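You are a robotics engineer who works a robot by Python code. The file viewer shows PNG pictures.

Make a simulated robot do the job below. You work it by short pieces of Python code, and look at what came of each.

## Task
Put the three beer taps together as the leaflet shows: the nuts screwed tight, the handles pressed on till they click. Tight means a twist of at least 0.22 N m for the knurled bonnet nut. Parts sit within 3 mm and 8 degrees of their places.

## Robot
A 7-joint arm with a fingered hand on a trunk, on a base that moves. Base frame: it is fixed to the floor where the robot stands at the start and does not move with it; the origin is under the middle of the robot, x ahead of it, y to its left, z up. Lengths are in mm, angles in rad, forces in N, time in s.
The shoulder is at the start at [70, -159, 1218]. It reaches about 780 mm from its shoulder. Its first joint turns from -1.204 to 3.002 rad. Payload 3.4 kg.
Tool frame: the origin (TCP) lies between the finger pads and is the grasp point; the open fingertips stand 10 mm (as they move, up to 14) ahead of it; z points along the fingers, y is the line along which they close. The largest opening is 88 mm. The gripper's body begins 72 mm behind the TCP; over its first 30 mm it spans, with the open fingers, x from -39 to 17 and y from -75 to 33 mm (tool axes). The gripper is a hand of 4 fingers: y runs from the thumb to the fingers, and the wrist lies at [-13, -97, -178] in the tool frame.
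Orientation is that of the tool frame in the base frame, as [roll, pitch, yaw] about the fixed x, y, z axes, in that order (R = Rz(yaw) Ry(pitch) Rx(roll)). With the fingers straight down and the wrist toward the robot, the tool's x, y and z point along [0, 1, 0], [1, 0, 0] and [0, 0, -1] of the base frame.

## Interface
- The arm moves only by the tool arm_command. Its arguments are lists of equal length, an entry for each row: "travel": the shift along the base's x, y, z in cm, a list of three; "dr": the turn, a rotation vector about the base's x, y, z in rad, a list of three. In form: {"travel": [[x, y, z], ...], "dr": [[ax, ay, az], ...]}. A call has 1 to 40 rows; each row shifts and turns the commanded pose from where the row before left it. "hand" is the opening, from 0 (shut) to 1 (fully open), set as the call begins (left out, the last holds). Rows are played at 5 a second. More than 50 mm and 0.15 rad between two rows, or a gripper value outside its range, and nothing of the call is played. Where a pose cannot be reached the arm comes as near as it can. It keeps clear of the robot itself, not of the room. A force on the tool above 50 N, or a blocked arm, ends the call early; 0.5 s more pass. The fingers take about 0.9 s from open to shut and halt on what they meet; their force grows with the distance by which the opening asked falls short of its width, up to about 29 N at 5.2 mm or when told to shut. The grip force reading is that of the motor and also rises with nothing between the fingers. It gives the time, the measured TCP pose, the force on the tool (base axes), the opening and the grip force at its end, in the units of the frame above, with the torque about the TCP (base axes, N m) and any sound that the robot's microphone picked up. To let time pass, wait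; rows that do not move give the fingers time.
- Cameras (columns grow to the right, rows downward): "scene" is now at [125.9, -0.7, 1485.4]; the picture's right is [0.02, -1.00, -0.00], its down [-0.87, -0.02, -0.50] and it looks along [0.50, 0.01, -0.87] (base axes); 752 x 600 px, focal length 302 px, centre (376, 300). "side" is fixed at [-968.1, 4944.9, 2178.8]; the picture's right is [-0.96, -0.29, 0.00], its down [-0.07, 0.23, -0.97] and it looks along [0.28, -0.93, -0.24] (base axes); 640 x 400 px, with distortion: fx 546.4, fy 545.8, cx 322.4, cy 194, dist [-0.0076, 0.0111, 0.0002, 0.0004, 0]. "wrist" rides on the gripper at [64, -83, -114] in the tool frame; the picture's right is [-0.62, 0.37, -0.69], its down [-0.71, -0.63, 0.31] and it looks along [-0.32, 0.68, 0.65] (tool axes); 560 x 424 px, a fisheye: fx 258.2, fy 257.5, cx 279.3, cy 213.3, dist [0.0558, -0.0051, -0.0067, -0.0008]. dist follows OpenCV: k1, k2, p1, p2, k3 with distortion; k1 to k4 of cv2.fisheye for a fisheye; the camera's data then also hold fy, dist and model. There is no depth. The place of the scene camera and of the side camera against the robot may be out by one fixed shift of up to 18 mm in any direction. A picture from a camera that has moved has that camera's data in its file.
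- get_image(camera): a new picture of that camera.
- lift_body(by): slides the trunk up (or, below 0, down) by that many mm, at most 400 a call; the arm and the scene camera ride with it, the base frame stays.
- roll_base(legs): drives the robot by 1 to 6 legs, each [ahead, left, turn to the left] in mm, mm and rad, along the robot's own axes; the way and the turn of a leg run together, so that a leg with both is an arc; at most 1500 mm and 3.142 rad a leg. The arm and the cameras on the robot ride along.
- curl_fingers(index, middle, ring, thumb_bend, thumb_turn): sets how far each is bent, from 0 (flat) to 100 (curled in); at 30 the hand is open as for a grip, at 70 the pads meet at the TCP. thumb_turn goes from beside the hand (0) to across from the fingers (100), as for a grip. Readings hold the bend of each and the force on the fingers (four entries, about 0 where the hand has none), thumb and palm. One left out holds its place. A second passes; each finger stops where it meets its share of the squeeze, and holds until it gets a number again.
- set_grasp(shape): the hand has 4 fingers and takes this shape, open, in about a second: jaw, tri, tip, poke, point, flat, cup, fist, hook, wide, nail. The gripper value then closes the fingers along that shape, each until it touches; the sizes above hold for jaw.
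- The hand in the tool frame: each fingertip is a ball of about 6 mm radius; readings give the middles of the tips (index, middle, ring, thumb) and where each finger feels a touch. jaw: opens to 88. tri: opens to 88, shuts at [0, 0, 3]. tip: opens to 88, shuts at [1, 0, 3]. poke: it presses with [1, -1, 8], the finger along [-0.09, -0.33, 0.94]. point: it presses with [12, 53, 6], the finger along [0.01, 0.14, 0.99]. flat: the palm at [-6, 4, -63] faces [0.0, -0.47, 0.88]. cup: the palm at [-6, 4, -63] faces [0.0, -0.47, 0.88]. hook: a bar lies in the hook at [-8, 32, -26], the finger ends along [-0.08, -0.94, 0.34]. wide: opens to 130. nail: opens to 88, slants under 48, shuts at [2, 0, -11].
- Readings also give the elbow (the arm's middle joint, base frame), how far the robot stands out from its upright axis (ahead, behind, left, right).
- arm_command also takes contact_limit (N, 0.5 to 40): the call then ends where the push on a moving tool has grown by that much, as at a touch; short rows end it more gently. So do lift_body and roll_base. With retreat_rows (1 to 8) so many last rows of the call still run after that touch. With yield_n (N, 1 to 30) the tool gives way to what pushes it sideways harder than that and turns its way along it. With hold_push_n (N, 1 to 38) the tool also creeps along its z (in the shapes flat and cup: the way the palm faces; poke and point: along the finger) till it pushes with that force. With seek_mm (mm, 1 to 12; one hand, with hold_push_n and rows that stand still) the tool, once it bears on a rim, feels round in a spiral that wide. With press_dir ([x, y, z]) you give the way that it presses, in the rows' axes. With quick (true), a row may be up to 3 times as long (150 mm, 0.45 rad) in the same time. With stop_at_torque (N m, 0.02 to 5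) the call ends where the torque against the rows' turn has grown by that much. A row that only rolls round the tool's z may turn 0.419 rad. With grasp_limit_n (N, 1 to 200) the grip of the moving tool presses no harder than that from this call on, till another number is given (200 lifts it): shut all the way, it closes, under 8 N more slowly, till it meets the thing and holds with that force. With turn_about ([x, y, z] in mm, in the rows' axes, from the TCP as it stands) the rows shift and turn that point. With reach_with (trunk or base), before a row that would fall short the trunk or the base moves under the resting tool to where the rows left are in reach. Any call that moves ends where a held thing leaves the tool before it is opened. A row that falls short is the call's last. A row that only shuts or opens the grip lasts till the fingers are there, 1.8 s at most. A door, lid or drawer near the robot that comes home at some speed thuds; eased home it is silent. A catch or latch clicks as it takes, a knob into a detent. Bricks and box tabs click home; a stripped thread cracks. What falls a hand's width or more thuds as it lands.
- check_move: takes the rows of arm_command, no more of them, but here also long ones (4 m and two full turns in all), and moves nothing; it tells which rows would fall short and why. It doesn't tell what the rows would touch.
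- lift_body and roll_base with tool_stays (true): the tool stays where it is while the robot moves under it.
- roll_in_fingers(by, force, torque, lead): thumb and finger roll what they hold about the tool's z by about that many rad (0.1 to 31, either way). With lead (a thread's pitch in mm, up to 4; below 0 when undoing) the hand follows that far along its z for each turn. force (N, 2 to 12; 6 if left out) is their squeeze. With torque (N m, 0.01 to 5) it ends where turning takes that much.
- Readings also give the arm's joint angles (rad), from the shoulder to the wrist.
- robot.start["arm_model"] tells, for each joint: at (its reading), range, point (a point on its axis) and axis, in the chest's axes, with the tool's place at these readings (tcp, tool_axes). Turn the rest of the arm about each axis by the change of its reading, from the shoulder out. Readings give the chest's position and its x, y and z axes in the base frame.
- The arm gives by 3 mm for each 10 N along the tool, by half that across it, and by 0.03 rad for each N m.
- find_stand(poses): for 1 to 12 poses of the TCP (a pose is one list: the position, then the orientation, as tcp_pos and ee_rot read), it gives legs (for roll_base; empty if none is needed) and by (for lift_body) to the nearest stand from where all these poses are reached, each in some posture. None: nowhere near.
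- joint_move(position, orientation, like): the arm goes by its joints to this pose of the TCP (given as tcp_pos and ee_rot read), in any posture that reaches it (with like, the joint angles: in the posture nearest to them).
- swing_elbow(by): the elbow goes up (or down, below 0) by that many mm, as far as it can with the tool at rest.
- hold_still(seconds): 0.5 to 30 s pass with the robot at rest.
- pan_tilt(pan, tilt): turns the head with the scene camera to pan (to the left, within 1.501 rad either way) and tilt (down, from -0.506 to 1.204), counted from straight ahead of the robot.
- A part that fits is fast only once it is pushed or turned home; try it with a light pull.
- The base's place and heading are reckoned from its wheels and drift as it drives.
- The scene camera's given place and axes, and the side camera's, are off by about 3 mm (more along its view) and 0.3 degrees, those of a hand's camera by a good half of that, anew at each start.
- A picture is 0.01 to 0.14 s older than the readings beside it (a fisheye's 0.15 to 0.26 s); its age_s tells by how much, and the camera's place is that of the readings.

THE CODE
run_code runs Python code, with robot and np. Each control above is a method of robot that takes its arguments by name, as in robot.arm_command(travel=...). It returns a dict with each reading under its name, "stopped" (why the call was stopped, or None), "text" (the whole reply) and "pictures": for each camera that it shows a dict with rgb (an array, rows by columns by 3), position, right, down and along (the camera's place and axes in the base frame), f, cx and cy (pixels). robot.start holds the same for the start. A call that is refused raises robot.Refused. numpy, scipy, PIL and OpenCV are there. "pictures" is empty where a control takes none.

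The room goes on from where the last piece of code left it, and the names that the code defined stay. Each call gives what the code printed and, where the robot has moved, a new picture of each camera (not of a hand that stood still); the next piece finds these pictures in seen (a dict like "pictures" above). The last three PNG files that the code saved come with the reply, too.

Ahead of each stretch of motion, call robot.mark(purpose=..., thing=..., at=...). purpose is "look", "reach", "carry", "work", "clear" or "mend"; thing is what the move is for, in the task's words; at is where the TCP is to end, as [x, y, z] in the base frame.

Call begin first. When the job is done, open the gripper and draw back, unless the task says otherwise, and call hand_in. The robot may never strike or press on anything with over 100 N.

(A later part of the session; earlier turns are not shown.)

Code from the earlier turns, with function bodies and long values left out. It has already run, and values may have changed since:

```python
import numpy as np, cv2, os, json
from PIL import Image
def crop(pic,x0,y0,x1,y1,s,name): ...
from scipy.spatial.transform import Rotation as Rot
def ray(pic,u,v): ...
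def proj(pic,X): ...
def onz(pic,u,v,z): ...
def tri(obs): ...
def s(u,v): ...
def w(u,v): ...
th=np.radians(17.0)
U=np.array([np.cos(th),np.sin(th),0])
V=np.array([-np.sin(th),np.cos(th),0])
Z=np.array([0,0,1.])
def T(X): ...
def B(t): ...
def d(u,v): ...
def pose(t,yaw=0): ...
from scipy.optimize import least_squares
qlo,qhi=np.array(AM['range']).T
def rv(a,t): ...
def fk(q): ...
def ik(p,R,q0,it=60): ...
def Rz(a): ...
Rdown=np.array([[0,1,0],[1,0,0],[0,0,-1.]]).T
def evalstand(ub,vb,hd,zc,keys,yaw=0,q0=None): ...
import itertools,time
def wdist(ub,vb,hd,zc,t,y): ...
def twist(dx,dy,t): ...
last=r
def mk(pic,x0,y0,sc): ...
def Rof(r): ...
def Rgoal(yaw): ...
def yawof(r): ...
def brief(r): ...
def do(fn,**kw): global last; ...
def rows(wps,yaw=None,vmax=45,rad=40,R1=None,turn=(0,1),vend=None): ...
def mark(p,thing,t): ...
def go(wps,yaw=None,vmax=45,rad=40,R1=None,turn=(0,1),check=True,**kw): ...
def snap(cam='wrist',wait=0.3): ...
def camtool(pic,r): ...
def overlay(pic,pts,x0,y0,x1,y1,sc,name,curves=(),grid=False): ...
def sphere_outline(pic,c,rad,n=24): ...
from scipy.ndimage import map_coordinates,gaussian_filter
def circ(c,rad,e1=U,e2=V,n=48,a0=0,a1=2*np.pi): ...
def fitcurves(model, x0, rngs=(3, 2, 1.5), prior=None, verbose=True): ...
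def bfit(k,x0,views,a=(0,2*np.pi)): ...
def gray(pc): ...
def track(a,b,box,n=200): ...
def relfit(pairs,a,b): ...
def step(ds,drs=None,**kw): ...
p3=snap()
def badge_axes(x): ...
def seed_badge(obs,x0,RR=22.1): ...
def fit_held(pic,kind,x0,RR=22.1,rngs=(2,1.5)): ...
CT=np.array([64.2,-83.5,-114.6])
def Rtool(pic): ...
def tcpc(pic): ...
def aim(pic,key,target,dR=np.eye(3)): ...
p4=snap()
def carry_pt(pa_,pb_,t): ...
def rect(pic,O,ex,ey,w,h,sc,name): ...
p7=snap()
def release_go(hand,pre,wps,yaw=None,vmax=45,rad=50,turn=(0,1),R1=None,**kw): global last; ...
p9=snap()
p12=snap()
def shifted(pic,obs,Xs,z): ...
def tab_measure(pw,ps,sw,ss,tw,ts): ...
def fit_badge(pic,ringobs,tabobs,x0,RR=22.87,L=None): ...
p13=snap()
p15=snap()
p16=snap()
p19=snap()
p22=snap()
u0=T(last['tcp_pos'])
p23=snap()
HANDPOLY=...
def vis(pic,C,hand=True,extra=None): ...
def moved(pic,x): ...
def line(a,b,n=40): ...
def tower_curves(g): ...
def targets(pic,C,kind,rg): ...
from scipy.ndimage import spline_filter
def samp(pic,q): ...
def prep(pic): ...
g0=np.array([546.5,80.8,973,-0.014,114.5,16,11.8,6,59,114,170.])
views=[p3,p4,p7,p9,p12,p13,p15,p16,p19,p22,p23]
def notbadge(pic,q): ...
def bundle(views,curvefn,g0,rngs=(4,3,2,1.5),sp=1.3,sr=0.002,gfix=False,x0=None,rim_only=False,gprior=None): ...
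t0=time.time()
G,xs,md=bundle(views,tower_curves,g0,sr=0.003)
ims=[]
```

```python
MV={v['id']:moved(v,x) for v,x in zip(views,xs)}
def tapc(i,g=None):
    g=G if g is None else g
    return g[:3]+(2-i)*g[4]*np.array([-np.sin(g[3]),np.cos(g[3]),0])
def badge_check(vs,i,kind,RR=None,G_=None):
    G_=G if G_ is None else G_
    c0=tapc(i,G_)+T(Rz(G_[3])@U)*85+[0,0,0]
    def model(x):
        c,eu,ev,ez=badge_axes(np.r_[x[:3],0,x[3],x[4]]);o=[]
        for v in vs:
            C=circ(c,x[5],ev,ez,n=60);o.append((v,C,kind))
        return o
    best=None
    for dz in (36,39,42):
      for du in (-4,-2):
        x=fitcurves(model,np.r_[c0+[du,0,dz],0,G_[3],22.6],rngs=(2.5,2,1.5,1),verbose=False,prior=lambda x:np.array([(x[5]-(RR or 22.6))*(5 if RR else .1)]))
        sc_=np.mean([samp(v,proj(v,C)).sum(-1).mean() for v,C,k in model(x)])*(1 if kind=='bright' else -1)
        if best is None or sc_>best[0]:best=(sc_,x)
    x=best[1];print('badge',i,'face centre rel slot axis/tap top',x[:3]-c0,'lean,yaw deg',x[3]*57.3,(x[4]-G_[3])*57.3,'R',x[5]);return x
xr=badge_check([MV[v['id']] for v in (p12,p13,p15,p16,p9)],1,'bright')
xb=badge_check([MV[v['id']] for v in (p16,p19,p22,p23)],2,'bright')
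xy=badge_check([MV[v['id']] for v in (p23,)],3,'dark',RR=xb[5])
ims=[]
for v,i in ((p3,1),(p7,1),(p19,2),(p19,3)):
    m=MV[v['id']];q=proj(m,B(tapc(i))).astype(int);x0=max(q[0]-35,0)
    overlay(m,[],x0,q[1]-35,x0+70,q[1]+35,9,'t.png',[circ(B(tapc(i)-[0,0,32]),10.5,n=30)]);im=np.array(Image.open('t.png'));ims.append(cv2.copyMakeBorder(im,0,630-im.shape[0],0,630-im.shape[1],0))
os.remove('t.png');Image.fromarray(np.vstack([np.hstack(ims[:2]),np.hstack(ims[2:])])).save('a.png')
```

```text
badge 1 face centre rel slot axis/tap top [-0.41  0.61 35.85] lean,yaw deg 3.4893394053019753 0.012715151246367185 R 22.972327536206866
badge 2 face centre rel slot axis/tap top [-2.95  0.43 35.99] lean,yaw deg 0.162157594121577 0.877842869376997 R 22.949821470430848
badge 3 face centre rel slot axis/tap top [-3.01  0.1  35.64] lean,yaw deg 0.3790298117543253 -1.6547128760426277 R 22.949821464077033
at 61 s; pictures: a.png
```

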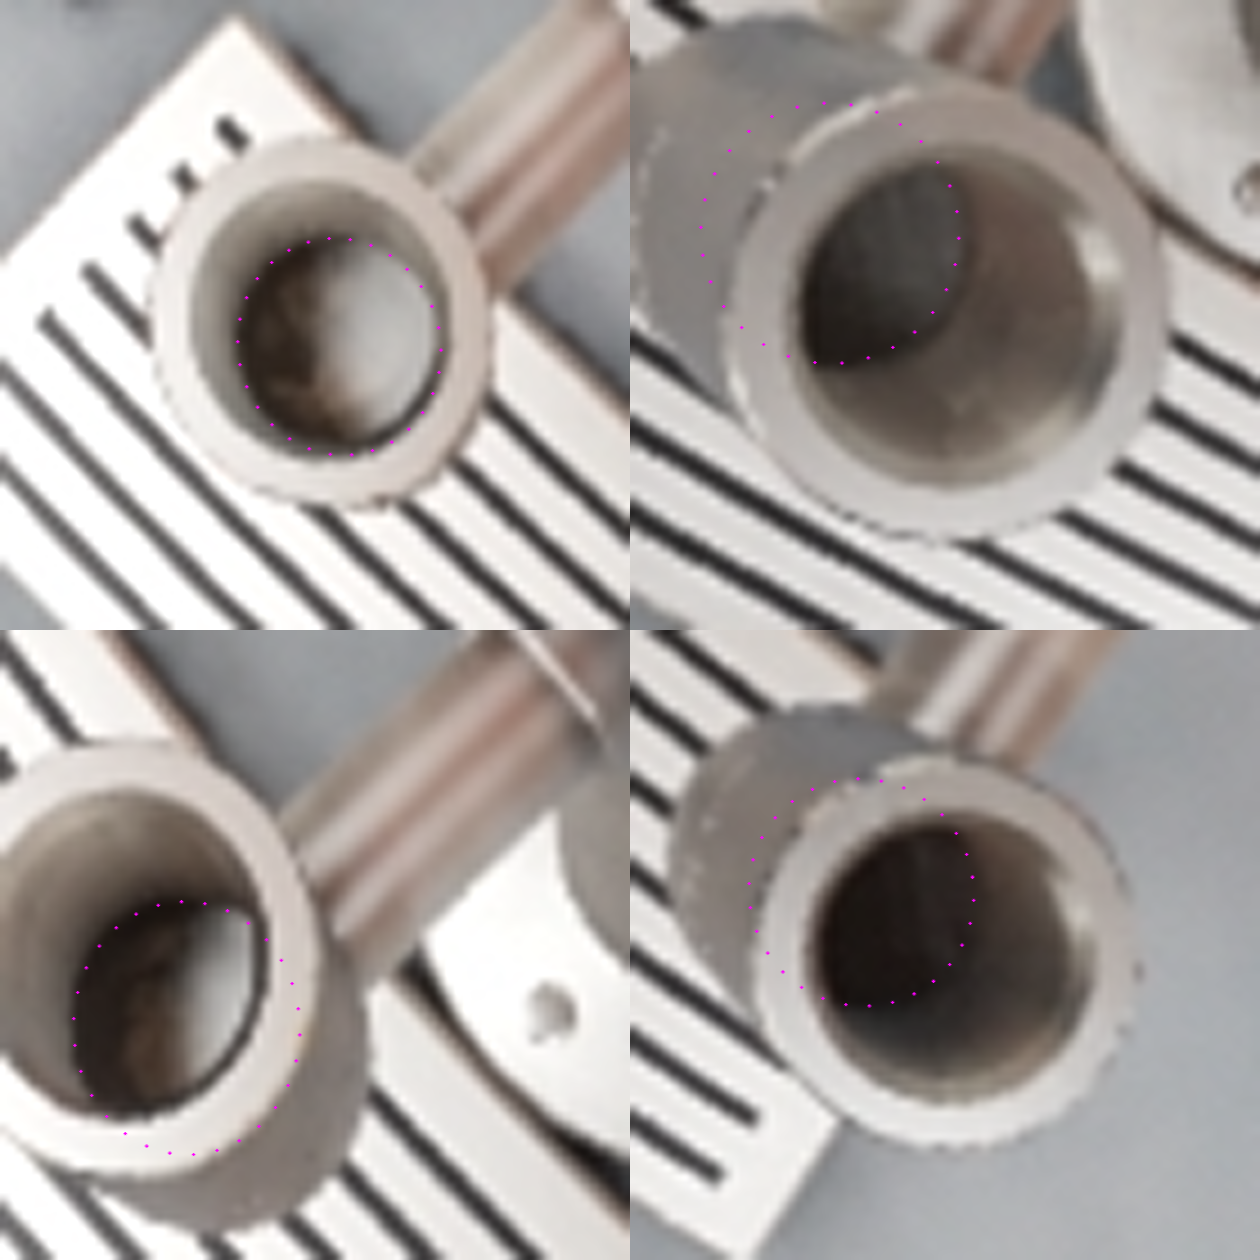

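```python
def ikbest(p,R,seeds):
    best=None
    for q0 in seeds:
        q,e,ps=ik(p,R,q0,45)
        seg=np.r_[np.linspace(ps[3],ps[5],8),np.linspace(ps[5],p,5),[p+R@CT]]
        dd=np.linalg.norm(np.maximum(np.abs(seg-[30,0,0])-[100,100,115],0),axis=1).min()
        m=np.minimum(q-qlo,qhi-q).min()
        sc_=min(m,0.4)-e*0.1-max(0,100-dd)*.01
        if best is None or sc_>best[0]:best=(sc_,q,e,m,dd,ps[3])
    return best
seeds=[np.array([1.65,.3,-.4,1.0,-1.44,.41,1.5]),np.array([2.229,0.599,1.098,2.283,-1.861,-1.3,1.85]),np.array([1.2,.6,.4,2.2,-.3,1.5,-.5])]
K3={'k1':(365,-277,775),'k3':(402,-410,775),'g1':(380,-16,775),'g2':(400,-107,775),'g3':(388,-177,775),'l3':(833,-297,815),'hB':(760,-373,845),'t1':(548,197,975),'t1h':(548,197,1120),'t2':(546,82,975),'t3':(545,-33,975),'t3h':(545,-33,1120)}
def study(ub,vb,hd,zc=1217,yaws=(-.4,0,.4,.8,1.2)):
    print('stand',ub,vb,hd)
    for k,t in K3.items():
        o=[]
        for y in yaws:
            p_=Rz(-hd)@(np.array(t,float)-[ub,vb,zc]);b=ikbest(p_,Rz(y-hd)@Rdown,seeds)
            o.append('%4.1f:%s'%(y,'   --   ' if b[2]>2 else '%.2f/%3.0f'%(b[3],b[4])))
        print('  %-4s'%k,'  '.join(o))
t0=time.time();study(150,-110,0.15);study(130,-130,0.35);print(time.time()-t0)
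```

```text
stand 150 -110 0.15
  k1   -0.4:0.13/125   0.0:0.14/154   0.4:0.18/196   0.8:0.23/211   1.2:0.29/239
  k3   -0.4:0.28/240   0.0:0.35/264   0.4:0.45/275   0.8:0.56/316   1.2:0.66/283
  g1   -0.4:0.24/126   0.0:0.32/124   0.4:0.39/128   0.8:0.35/133   1.2:0.36/145
  g2   -0.4:0.36/127   0.0:0.28/122   0.4:0.24/123   0.8:0.23/134   1.2:0.28/152
  g3   -0.4:0.22/115   0.0:0.18/115   0.4:0.16/130   0.8:0.18/148   1.2:0.24/171
  l3   -0.4:0.81/253   0.0:0.68/248   0.4:0.54/236   0.8:   --      1.2:   --   
  hB   -0.4:0.48/234   0.0:1.06/277   0.4:0.82/261   0.8:0.76/259   1.2:0.35/256
  t1   -0.4:   --      0.0:0.07/195   0.4:0.21/209   0.8:0.30/214   1.2:0.35/216
  t1h  -0.4:   --      0.0:0.08/169   0.4:0.23/186   0.8:0.35/196   1.2:0.40/199
  t2   -0.4:0.25/202   0.0:0.39/195   0.4:0.50/200   0.8:0.53/188   1.2:0.60/193
  t3   -0.4:0.40/183   0.0:0.27/167   0.4:0.21/158   0.8:0.23/167   1.2:0.33/175
  t3h  -0.4:0.41/162   0.0:0.29/161   0.4:0.23/167   0.8:0.25/167   1.2:0.34/175
stand 130 -130 0.35
  k1   -0.4:0.13/124   0.0:0.14/150   0.4:0.17/200   0.8:0.23/221   1.2:0.29/245
  k3   -0.4:0.27/245   0.0:0.35/270   0.4:0.45/286   0.8:0.55/300   1.2:0.44/337
  g1   -0.4:0.31/143   0.0:0.37/138   0.4:0.39/135   0.8:0.34/140   1.2:0.35/151
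  g2   -0.4:0.36/133   0.0:0.28/126   0.4:0.23/126   0.8:0.22/139   1.2:0.26/158
  g3   -0.4:0.22/117   0.0:0.17/116   0.4:0.16/132   0.8:0.18/154   1.2:0.23/180
  l3   -0.4:0.88/271   0.0:0.87/267   0.4:0.69/280   0.8:   --      1.2:   --   
  hB   -0.4:0.58/309   0.0:0.85/263   0.4:1.03/279   0.8:0.95/312   1.2:0.50/272
  t1   -0.4:0.09/197   0.0:0.24/211   0.4:0.38/218   0.8:0.46/221   1.2:0.51/223
  t1h  -0.4:0.09/173   0.0:0.26/184   0.4:0.41/195   0.8:0.51/198   1.2:0.59/212
  t2   -0.4:0.41/209   0.0:0.51/210   0.4:0.53/214   0.8:0.51/215   1.2:0.57/230
  t3   -0.4:0.37/199   0.0:0.25/159   0.4:0.19/153   0.8:0.21/190   1.2:0.30/190
  t3h  -0.4:0.39/172   0.0:0.26/172   0.4:0.20/178   0.8:0.22/190   1.2:0.31/190
12.082952737808228
at 61 s; pictures: none, as the robot has not moved
```

```python
x_,y_,h_=last['robot x, y, heading']
d_=Rz(-h_)@(B((125,-125,0))-[x_,y_,0])
mark('reach','black seal',(528,-5,1080))
do('roll_base',legs=[twist(d_[0],d_[1],th+0.35-h_)]);print(last['robot x, y, heading'])
p24=snap();S24=robot.get_image(camera='scene')['pictures']['scene'];prep(p24)
overlay(p24,[],0,0,400,424,3,'a.png',[c for c,k in tower_curves(G)])
```

```text
t62.5 T [ 529.59   -3.59 1080.6 ] yaw 0.206 tilt [-0.003, 0.003] F [ 0.37  0.52 -0.2 ] M [-0.01, -0.03, 0.02] open 21.3 grip 0.0 [0.0, 0.1, 0.1, 0.1, 0.0, 0.1] stop: None
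[158.4, -84.1, 0.652]
at 63 s; pictures: scene, wrist, side, a.png
```

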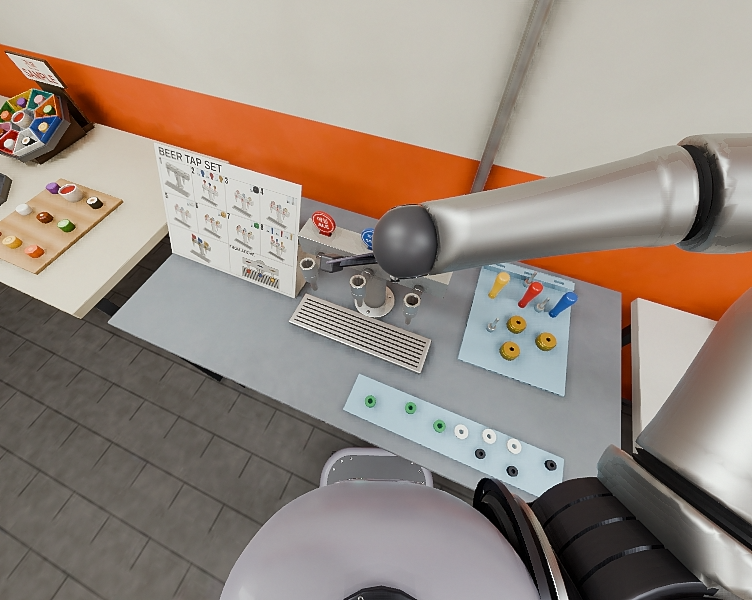

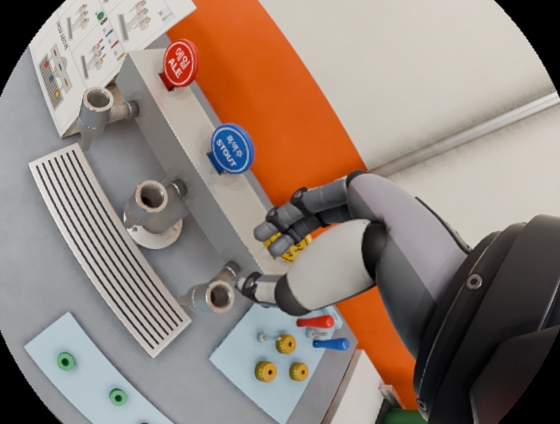

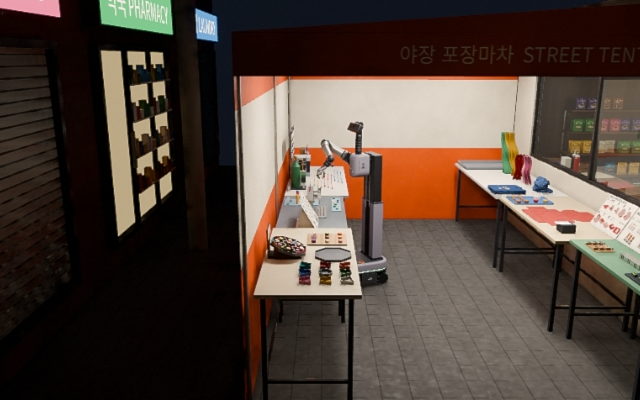

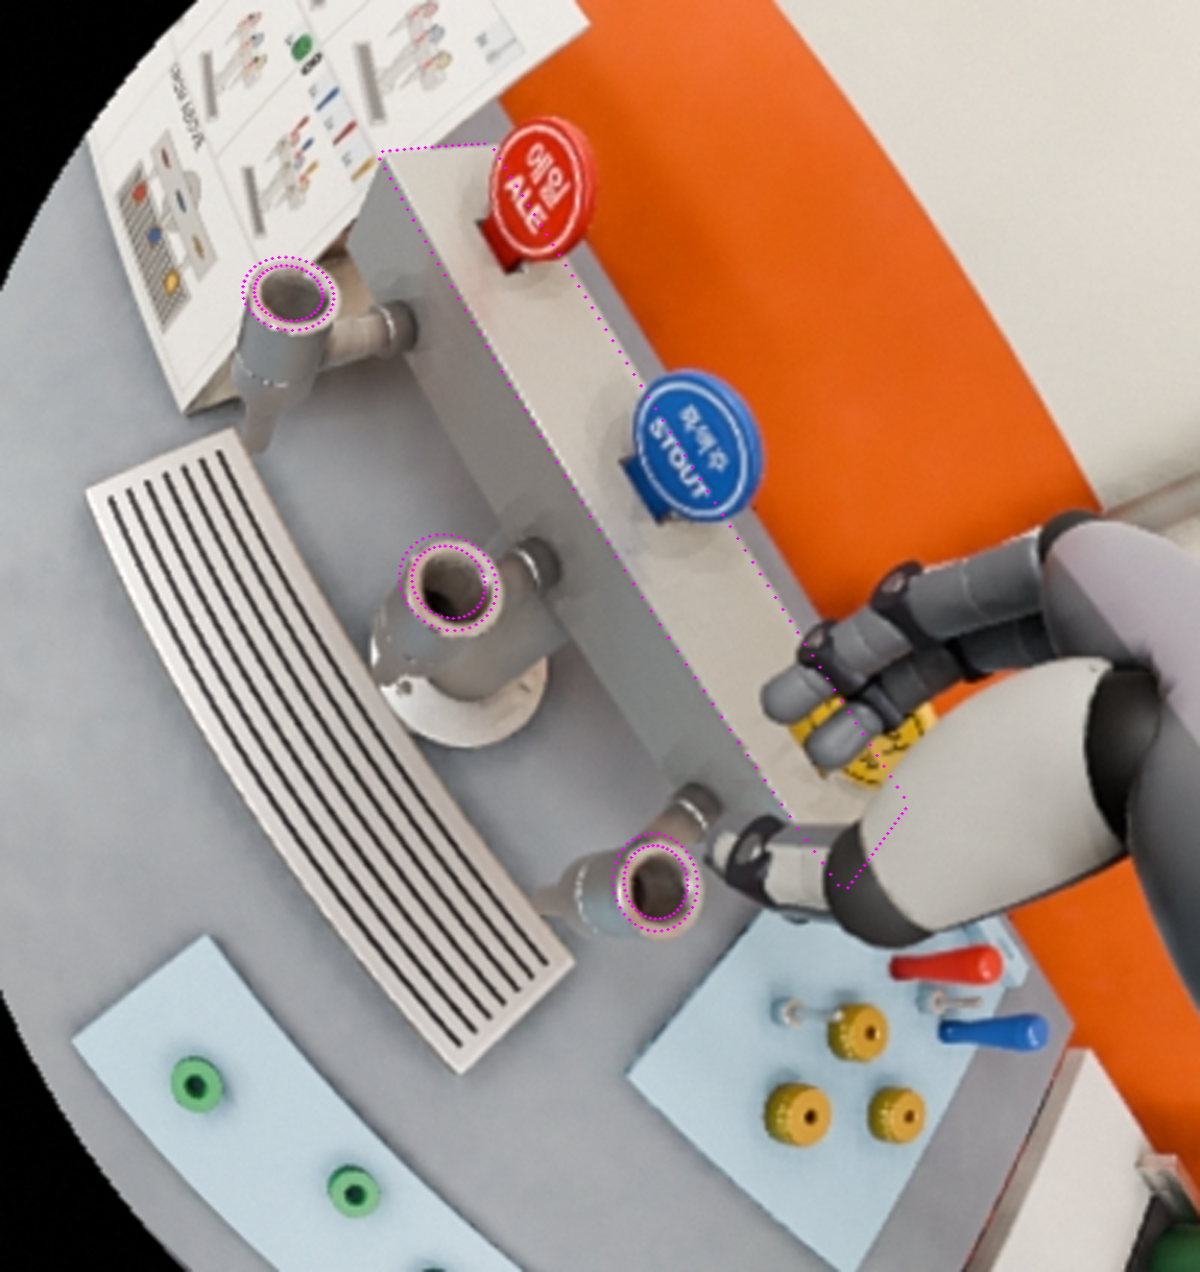

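```python
def locate(pic,x0=None,rngs=(5,3,2,1.5),fn=None,g=None):
    prep(pic);_,xs_,md=bundle([pic],fn or tower_curves,G if g is None else g,rngs=rngs,sp=2.5,sr=0.003,gfix=True,x0=None if x0 is None else [x0])
    print('view corr',xs_[0][:3],T(xs_[0][3:])*1000,'med %.2f'%md);return moved(pic,xs_[0]),xs_[0]
m24,x24=locate(p24)
crop(S24,280,240,590,500,4.5,'a.png')
```

```text
view corr [ 0.09  3.38 -0.97] [-3.83  1.24  3.56] med 0.27
at 63 s; pictures: a.png
```

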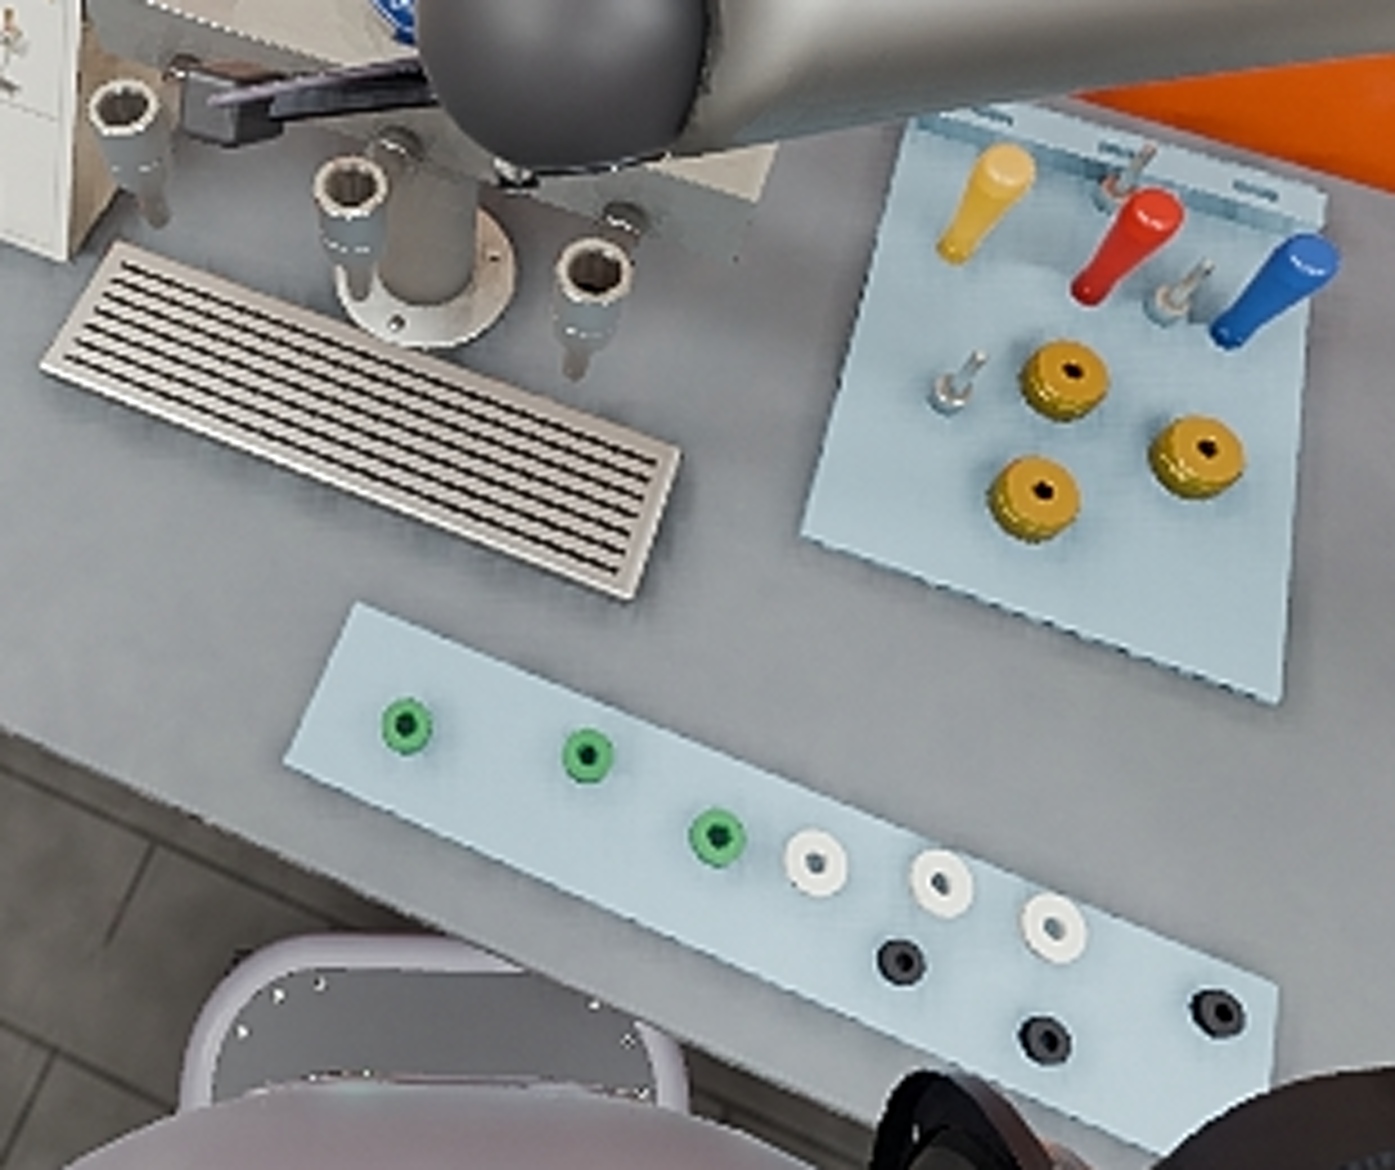

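```python
s24=mk(S24,280,240,4.5);w24=mk(p24,0,0,3)
for k,a,b in [('tap1',(124,107),(293,297)),('tap2',(350,186),(453,588)),('tap3',(595,269),(661,890)),('g1',(406,724),(196,1085)),('g2',(589,754),(356,1194)),('matB BL',(357,602),(208,934)),('matB FL',(285,762),(71,1043)),('matA FL',(801,536),(624,1075)),('nut1',(1044,491),(810,1116)),('nut2',(1074,371),(871,1033)),('nut3',(1208,448),(909,1116))]:
    X,e=tri([s24(*a),w24(*b)]);print(k,T(X),e)
ZM=769
PARTS={}
for k,a,h in [('g1',(406,724),12),('g2',(589,754),12),('g3',(719,834),12),('w1',(816,863),4),('w2',(941,884),4),('w3',(1054,928),4),('k1',(903,962),12),('k2',(1048,1041),12),('k3',(1222,1013),12),('n1',(1044,491),22),('n2',(1074,371),22),('n3',(1208,448),22),('l1',(980,357),52),('l2',(1206,263),52),('l3',(1148,150),52),('hY',(1009,164),91),('hR',(1160,208),91),('hB',(1316,255),91)]:
    PARTS[k]=T(onz(*s24(*a),ZM+h));print(k,PARTS[k])
```

```text
tap1 [549.42 194.62 973.88] [0.2, 0.2]
tap2 [546.87  78.99 974.31] [0.4, 0.4]
tap3 [545.91 -37.12 973.19] [1.0, 1.0]
g1 [375.91 -13.19 771.  ] [0.4, 0.4]
g2 [ 395.86 -104.44  771.22] [0.5, 0.5]
matB BL [428.35  36.66 757.19] [0.1, 0.1]
matB FL [337.58  37.93 763.  ] [0.6, 0.6]
matA FL [ 552.53 -178.4   755.56] [1.0, 1.0]
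nut1 [ 615.06 -292.49  781.56] [0.9, 0.9]
nut2 [ 693.41 -296.41  784.16] [0.7, 0.7]
nut3 [ 672.68 -372.67  782.97] [1.2, 1.2]
g1 [374.32 -14.49 781.  ]
g2 [ 394.17 -104.48  781.  ]
g3 [ 381.89 -174.47  781.  ]
w1 [ 387.92 -222.66  773.  ]
w2 [ 400.72 -280.67  773.  ]
w3 [ 401.21 -334.05  773.  ]
k1 [ 359.52 -268.44  781.  ]
k2 [ 351.82 -335.77  781.  ]
k3 [ 391.99 -407.64  781.  ]
n1 [ 611.09 -289.94  791.  ]
n2 [ 689.89 -294.45  791.  ]
n3 [ 669.15 -369.67  791.  ]
l1 [ 660.58 -236.42  821.  ]
l2 [ 766.8  -344.79  821.  ]
l3 [ 834.77 -304.79  821.  ]
hY [ 762.22 -220.91  860.  ]
hR [ 762.99 -302.46  860.  ]
hB [ 762.75 -383.52  860.  ]
at 63 s; pictures: none, as the robot has not moved
```

```python
YW=1.0
tr,dr=rows([(540,-170,1030),(480,-255,870),(362,-270,815)],YW,rad=70,turn=(0,0.7))
print(len(tr),robot.check_move(travel=tr,dr=dr)['text'])
```

```text
13 would fall short: row 4, 5, 6, 7, 8, 9, 10, 11, 12, 13 (row 4: joint 4 at its end (1 is at the shoulder); short by 43.0 mm and 0.105 rad; another posture of the arm reaches the last pose; with reach_with the robot looks for a place from which the rows are in reach)
fingertips at the last pose, as now bent (base frame): [[424.0, -133.0, 810.0], [438.0, -137.0, 810.0], [444.0, -163.0, 860.0], [421.0, -169.0, 812.0]]
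at 63 s; pictures: scene, wrist, side
```

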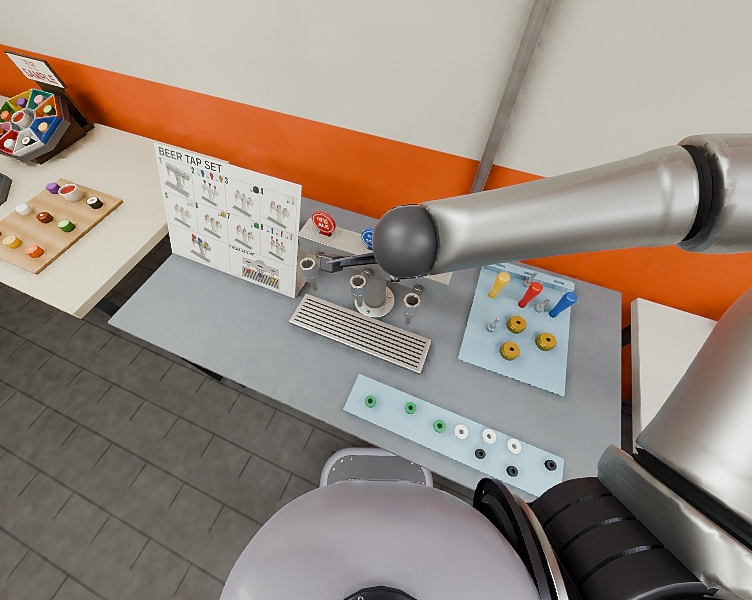

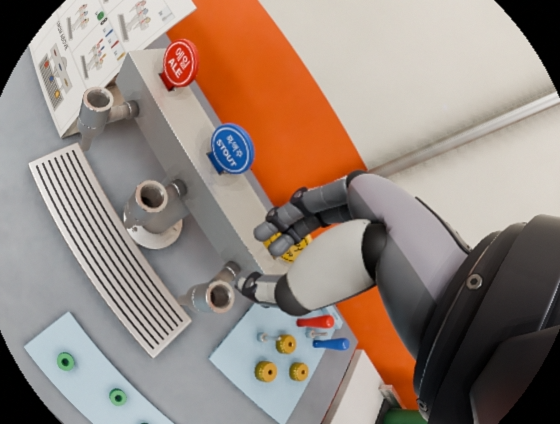

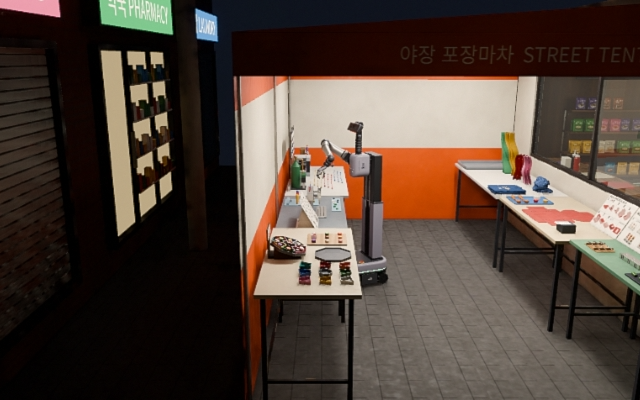

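```python
def chk(path,yaw,start=None,**kw):
    """check a chain of (waypoints,yaw,turn) from the present pose with thinned rows"""
    global last
    keep=last;tr=[];dr=[]
    try:
        for wps,y,tn in path:
            a,b=rows(wps,y,turn=tn,**kw);a=np.array(a);b=np.array(b)
            k=int(np.ceil(len(a)/yaw));
            for i in range(0,len(a),k): tr.append(a[i:i+k].sum(0).tolist());dr.append(b[i:i+k].sum(0).tolist())
            last=dict(last);last['tcp_pos']=B(wps[-1]);last['ee_rot']=Rot.from_matrix(Rgoal(y)).as_euler('xyz')
    finally: last=keep
    print(len(tr),robot.check_move(travel=tr,dr=dr)['text'].split('\n')[0])
for Y in (1.2,1.4,1.6):
    go1=([(560,-130,1020),(510,-230,880),(362,-270,815)],Y,(0,0.5))
    chk([go1],20,rad=70)
    chk([go1,([(362,-270,772)],Y,(0,1)),([(365,-270,815),(480,-200,880),(540,-90,1010),(548,197,1010)],Y,(0,1)),([(548,197,975)],Y,(0,1))],10,rad=70)
```

```text
17 every row is in reach
20 every row is in reach
19 every row is in reach
21 every row is in reach
11 every row is in reach
19 every row is in reach
at 63 s; pictures: scene, wrist, side
```

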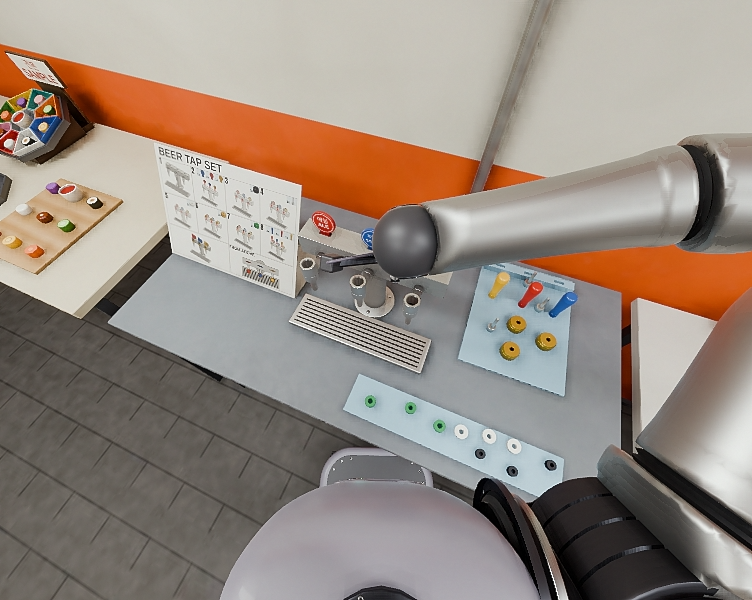

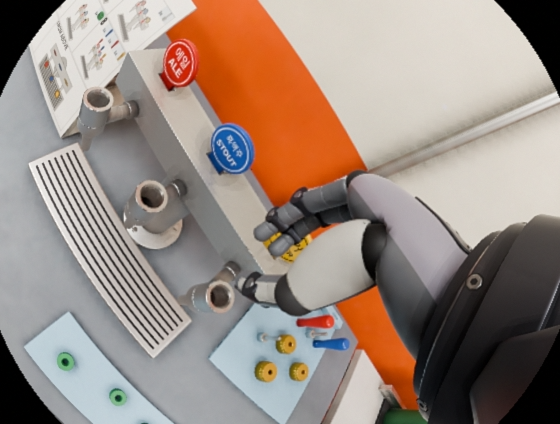

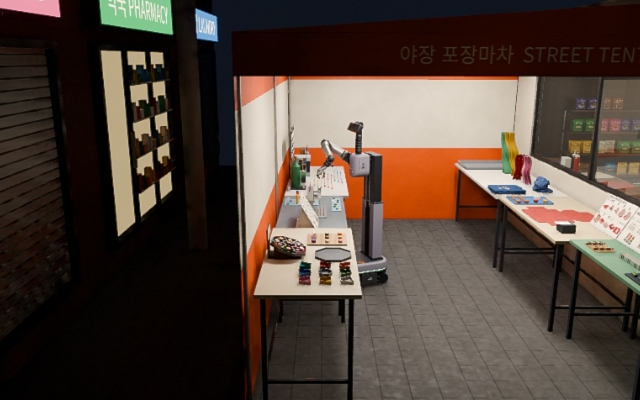

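```python
YW=1.4
mark('reach','black seal',(361,-270,775))
do('set_grasp',shape='tip');print(last['fingertips'])
go([(555,-130,1020),(500,-230,880),(361,-270,825),(361,-270,808)],YW,rad=70,turn=(0,0.55),hand=0.38)
print(last['fingertips'],last['joint angles'])
p25=snap();crop(p25,60,130,340,400,4.5,'a.png')
```

```text
t63.4 T [ 531.82   -2.81 1079.2 ] yaw 0.206 tilt [-0.005, 0.003] F [0.22 0.04 0.3 ] M [0.02, 0.01, 0.01] open 81.4 grip 0.0 [0.1, 0.0, 0.1, 0.1, 0.0, 0.1] stop: None
[[0.8, 47.7, 2.1], [-7.3, -3.0, -36.6], [-20.8, -6.8, -45.4], [0.5, -49.2, 2.2]]
t67.9 T [ 357.65 -270.8   808.9 ] yaw 1.402 tilt [0.001, 0.004] F [ 0.29 -0.09  0.8 ] M [0.03, -0.02, 0.05] open 35.5 grip 0.1 [0.0, 0.0, 0.0, 0.0, 0.1, 0.0] stop: None
   | joints allow a turn about the tool's z of: [0.524, -4.887]
[[0.1, 22.7, 3.4], [-6.3, -3.1, -39.9], [-20.8, -6.8, -45.4], [0.1, -24.0, 1.9]] [1.752, 2.283, 0.428, 2.321, -1.737, -0.595, -1.189]
at 68 s; pictures: scene, wrist, side, a.png
```

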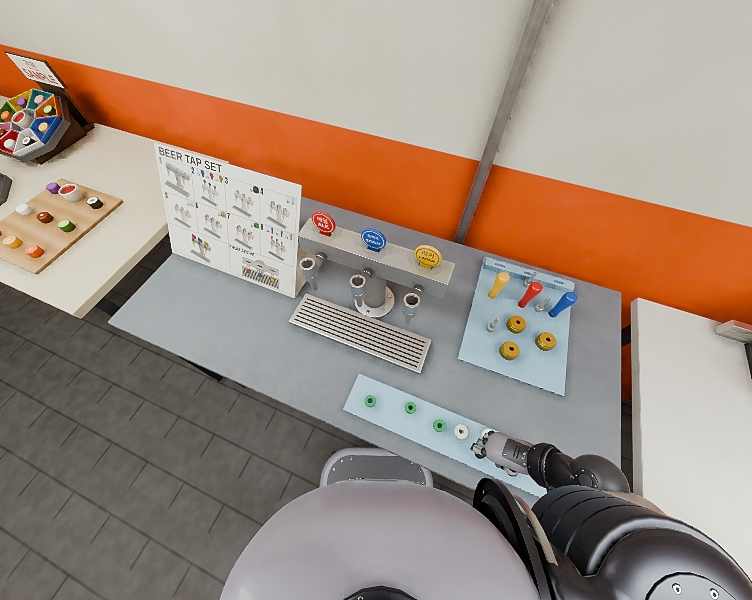

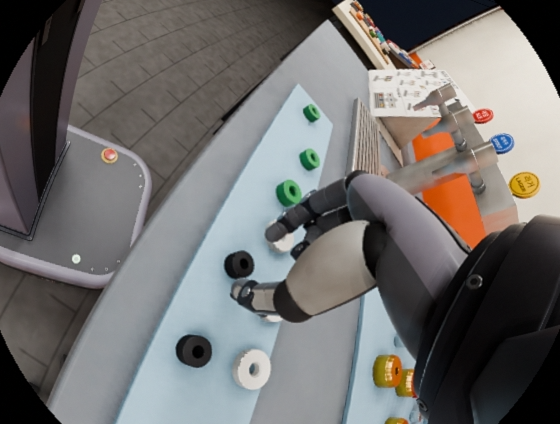

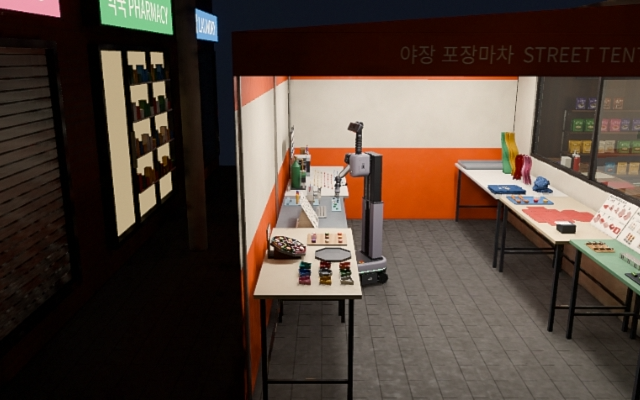

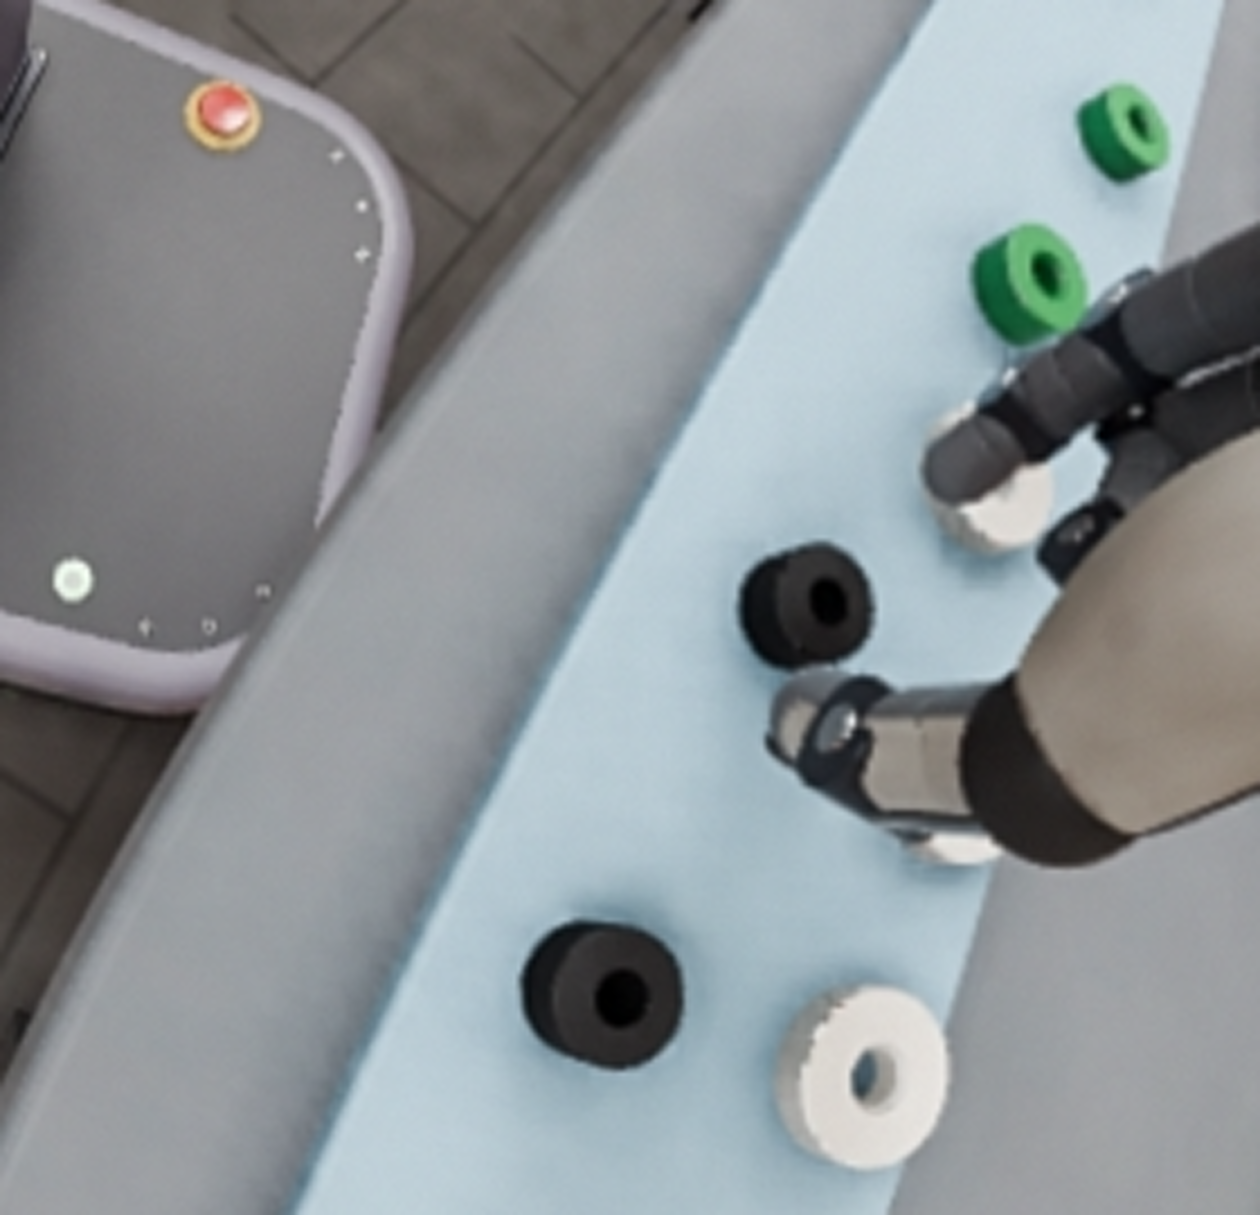

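```python
a25=mk(p25,60,130,4.5);prep(p25)
for k,a,b in [('k1',(903,962),(827,600)),('k2',(1048,1041),(622,998)),('w3',(1054,928),(874,1077)),('g3',(719,834),(1046,273)),('g2',(589,754),(1140,123))]:
    X,e=tri([s24(*a),a25(*b)]);print(k,T(X),e)
for k,a,b in [('g1',w24(196,1085),(p25,314,112)),('g2',w24(356,1194),a25(1140,123)),('matBL',w24(208,934),(p25,333,124)),('matFL',w24(71,1043),(p25,299,83))]:
    X,e=tri([a,b]);print(k,T(X),e)
def cyl(pic,c,rad,h,ax=None,n=22,m=0.12):
    """silhouette arcs of a cylinder; c = top centre (base coords)"""
    ax=Z if ax is None else ax
    d=pic['position']-c;d=d-(d@ax)*ax;L=np.linalg.norm(d);e1=d/L;e2=np.cross(ax,e1);a=np.arccos(min(rad/L,0.99))
    return circ(c,rad,e1,e2,n,a+m,2*np.pi-a-m),circ(c-h*ax,rad,e1,e2,n,-a+m,a-m)
def fit_ring(pic,top,rad,h,rh,kind,free=('u','v'),rngs=(3,2,1.5),hole='edge',parts=(0,1,2),verbose=True):
    base=dict(u=top[0],v=top[1],z=top[2],r=rad,h=h,rh=rh)
    def P_(x): d=dict(base);d.update(zip(free,x));return d
    def model(x):
        d=P_(x);c=B((d['u'],d['v'],d['z']));a,b=cyl(pic,c,d['r'],d['h'])
        o=[(pic,a,kind),(pic,b,kind),(pic,circ(c,d['rh'],n=16),hole)];return [o[i] for i in parts]
    x=fitcurves(model,[base[k] for k in free],rngs=rngs,verbose=False);d=P_(x)
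    if verbose:print({k:round(float(v),2) for k,v in d.items()})
    return d,[c for _,c,_ in model(x)]
ZM=762;cs=[]
for k,q,r_,h_,kind in [('k1',(827,600),9.5,12,'out'),('k2',(622,998),9.5,12,'out'),('w3',(874,1077),14,6,'edge'),('g3',(1046,273),11.5,12,'out')]:
    d,c=fit_ring(p25,T(onz(*a25(*q),ZM+h_)),r_,h_,4,kind,free=('u','v','r','h','rh'));cs+=c
overlay(p25,[],160,160,320,400,5.5,'a.png',cs)
```

```text
k1 [ 358.7  -267.41  784.27] [0.3, 0.3]
k2 [ 350.1  -332.64  787.98] [0.9, 0.9]
w3 [ 398.49 -329.96  779.95] [1.9, 1.9]
g3 [ 381.07 -174.14  781.04] [0.8, 0.8]
g2 [ 394.16 -104.45  780.47] [0.1, 0.1]
g1 [377.05 -12.23 777.01] [0.6, 0.6]
g2 [ 395.89 -101.39  778.57] [0.4, 0.4]
matBL [427.79  37.11 767.11] [0.7, 0.7]
matFL [339.41  38.28 768.26] [0.9, 0.9]
{'u': 364.36, 'v': -261.87, 'z': 774.0, 'r': 9.61, 'h': 11.76, 'rh': 3.86}
{'u': 356.41, 'v': -331.08, 'z': 774.0, 'r': 9.8, 'h': 11.63, 'rh': 4.0}
{'u': 406.91, 'v': -327.4, 'z': 768.0, 'r': 15.44, 'h': 5.76, 'rh': 4.79}
{'u': 386.18, 'v': -165.3, 'z': 774.0, 'r': 12.24, 'h': 11.93, 'rh': 5.62}
at 68 s; pictures: a.png
```

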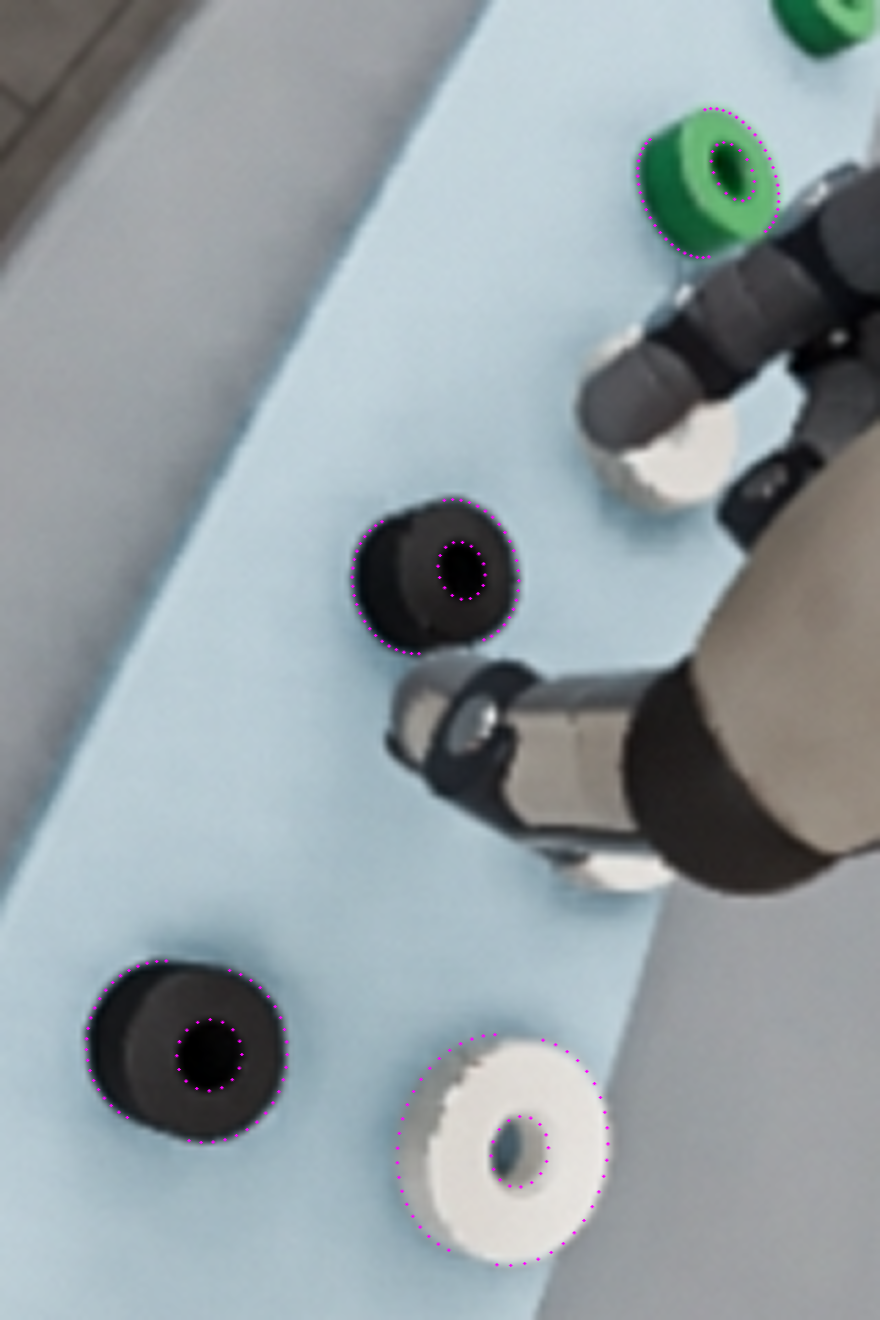

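```python
kk=T(onz(*a25(827,600),780));print(kk,tcpc(p25))
d_=kk-tcpc(p25)
r=step([[d_[0]/3,d_[1]/3,-5]]*3+[[0,0,-4]]*3+[[0,0,-2.5]]*7,contact_limit=2.5)
print(last['fingertips'])
p26=snap();crop(p26,170,180,330,340,8,'a.png')
```

```text
[ 360.79 -265.    780.  ] [ 357.39 -270.73  808.52]
t70.4 T [ 361.48 -264.44  777.9 ] yaw 1.402 tilt [0.0, 0.002] F [ 0.07 -0.12  0.1 ] M [0.0, -0.02, 0.01] open 26.4 grip 8.2 [1.4, 0.1, 0.1, 0.0, 1.4, 0.0] stop: stopped in row 10: the force on the tool changed by as much as was asked; the commanded pose now lies on the row's line, as far along as the tool got
   | touch: [[0.4, 9.0, 1.7], -, -, [-1.1, -9.4, 1.0]]
   | joints allow a turn about the tool's z of: [0.524, -2.618]
   | stopped in row 10: the force on the tool changed by as much as was asked; the commanded pose now lies on the row's line, as far along as the tool got
[[0.6, 14.3, 1.7], [-6.8, -3.6, -42.8], [-20.4, -6.1, -48.9], [0.4, -14.6, 1.2]]
at 70 s; pictures: scene, wrist, side, a.png
```

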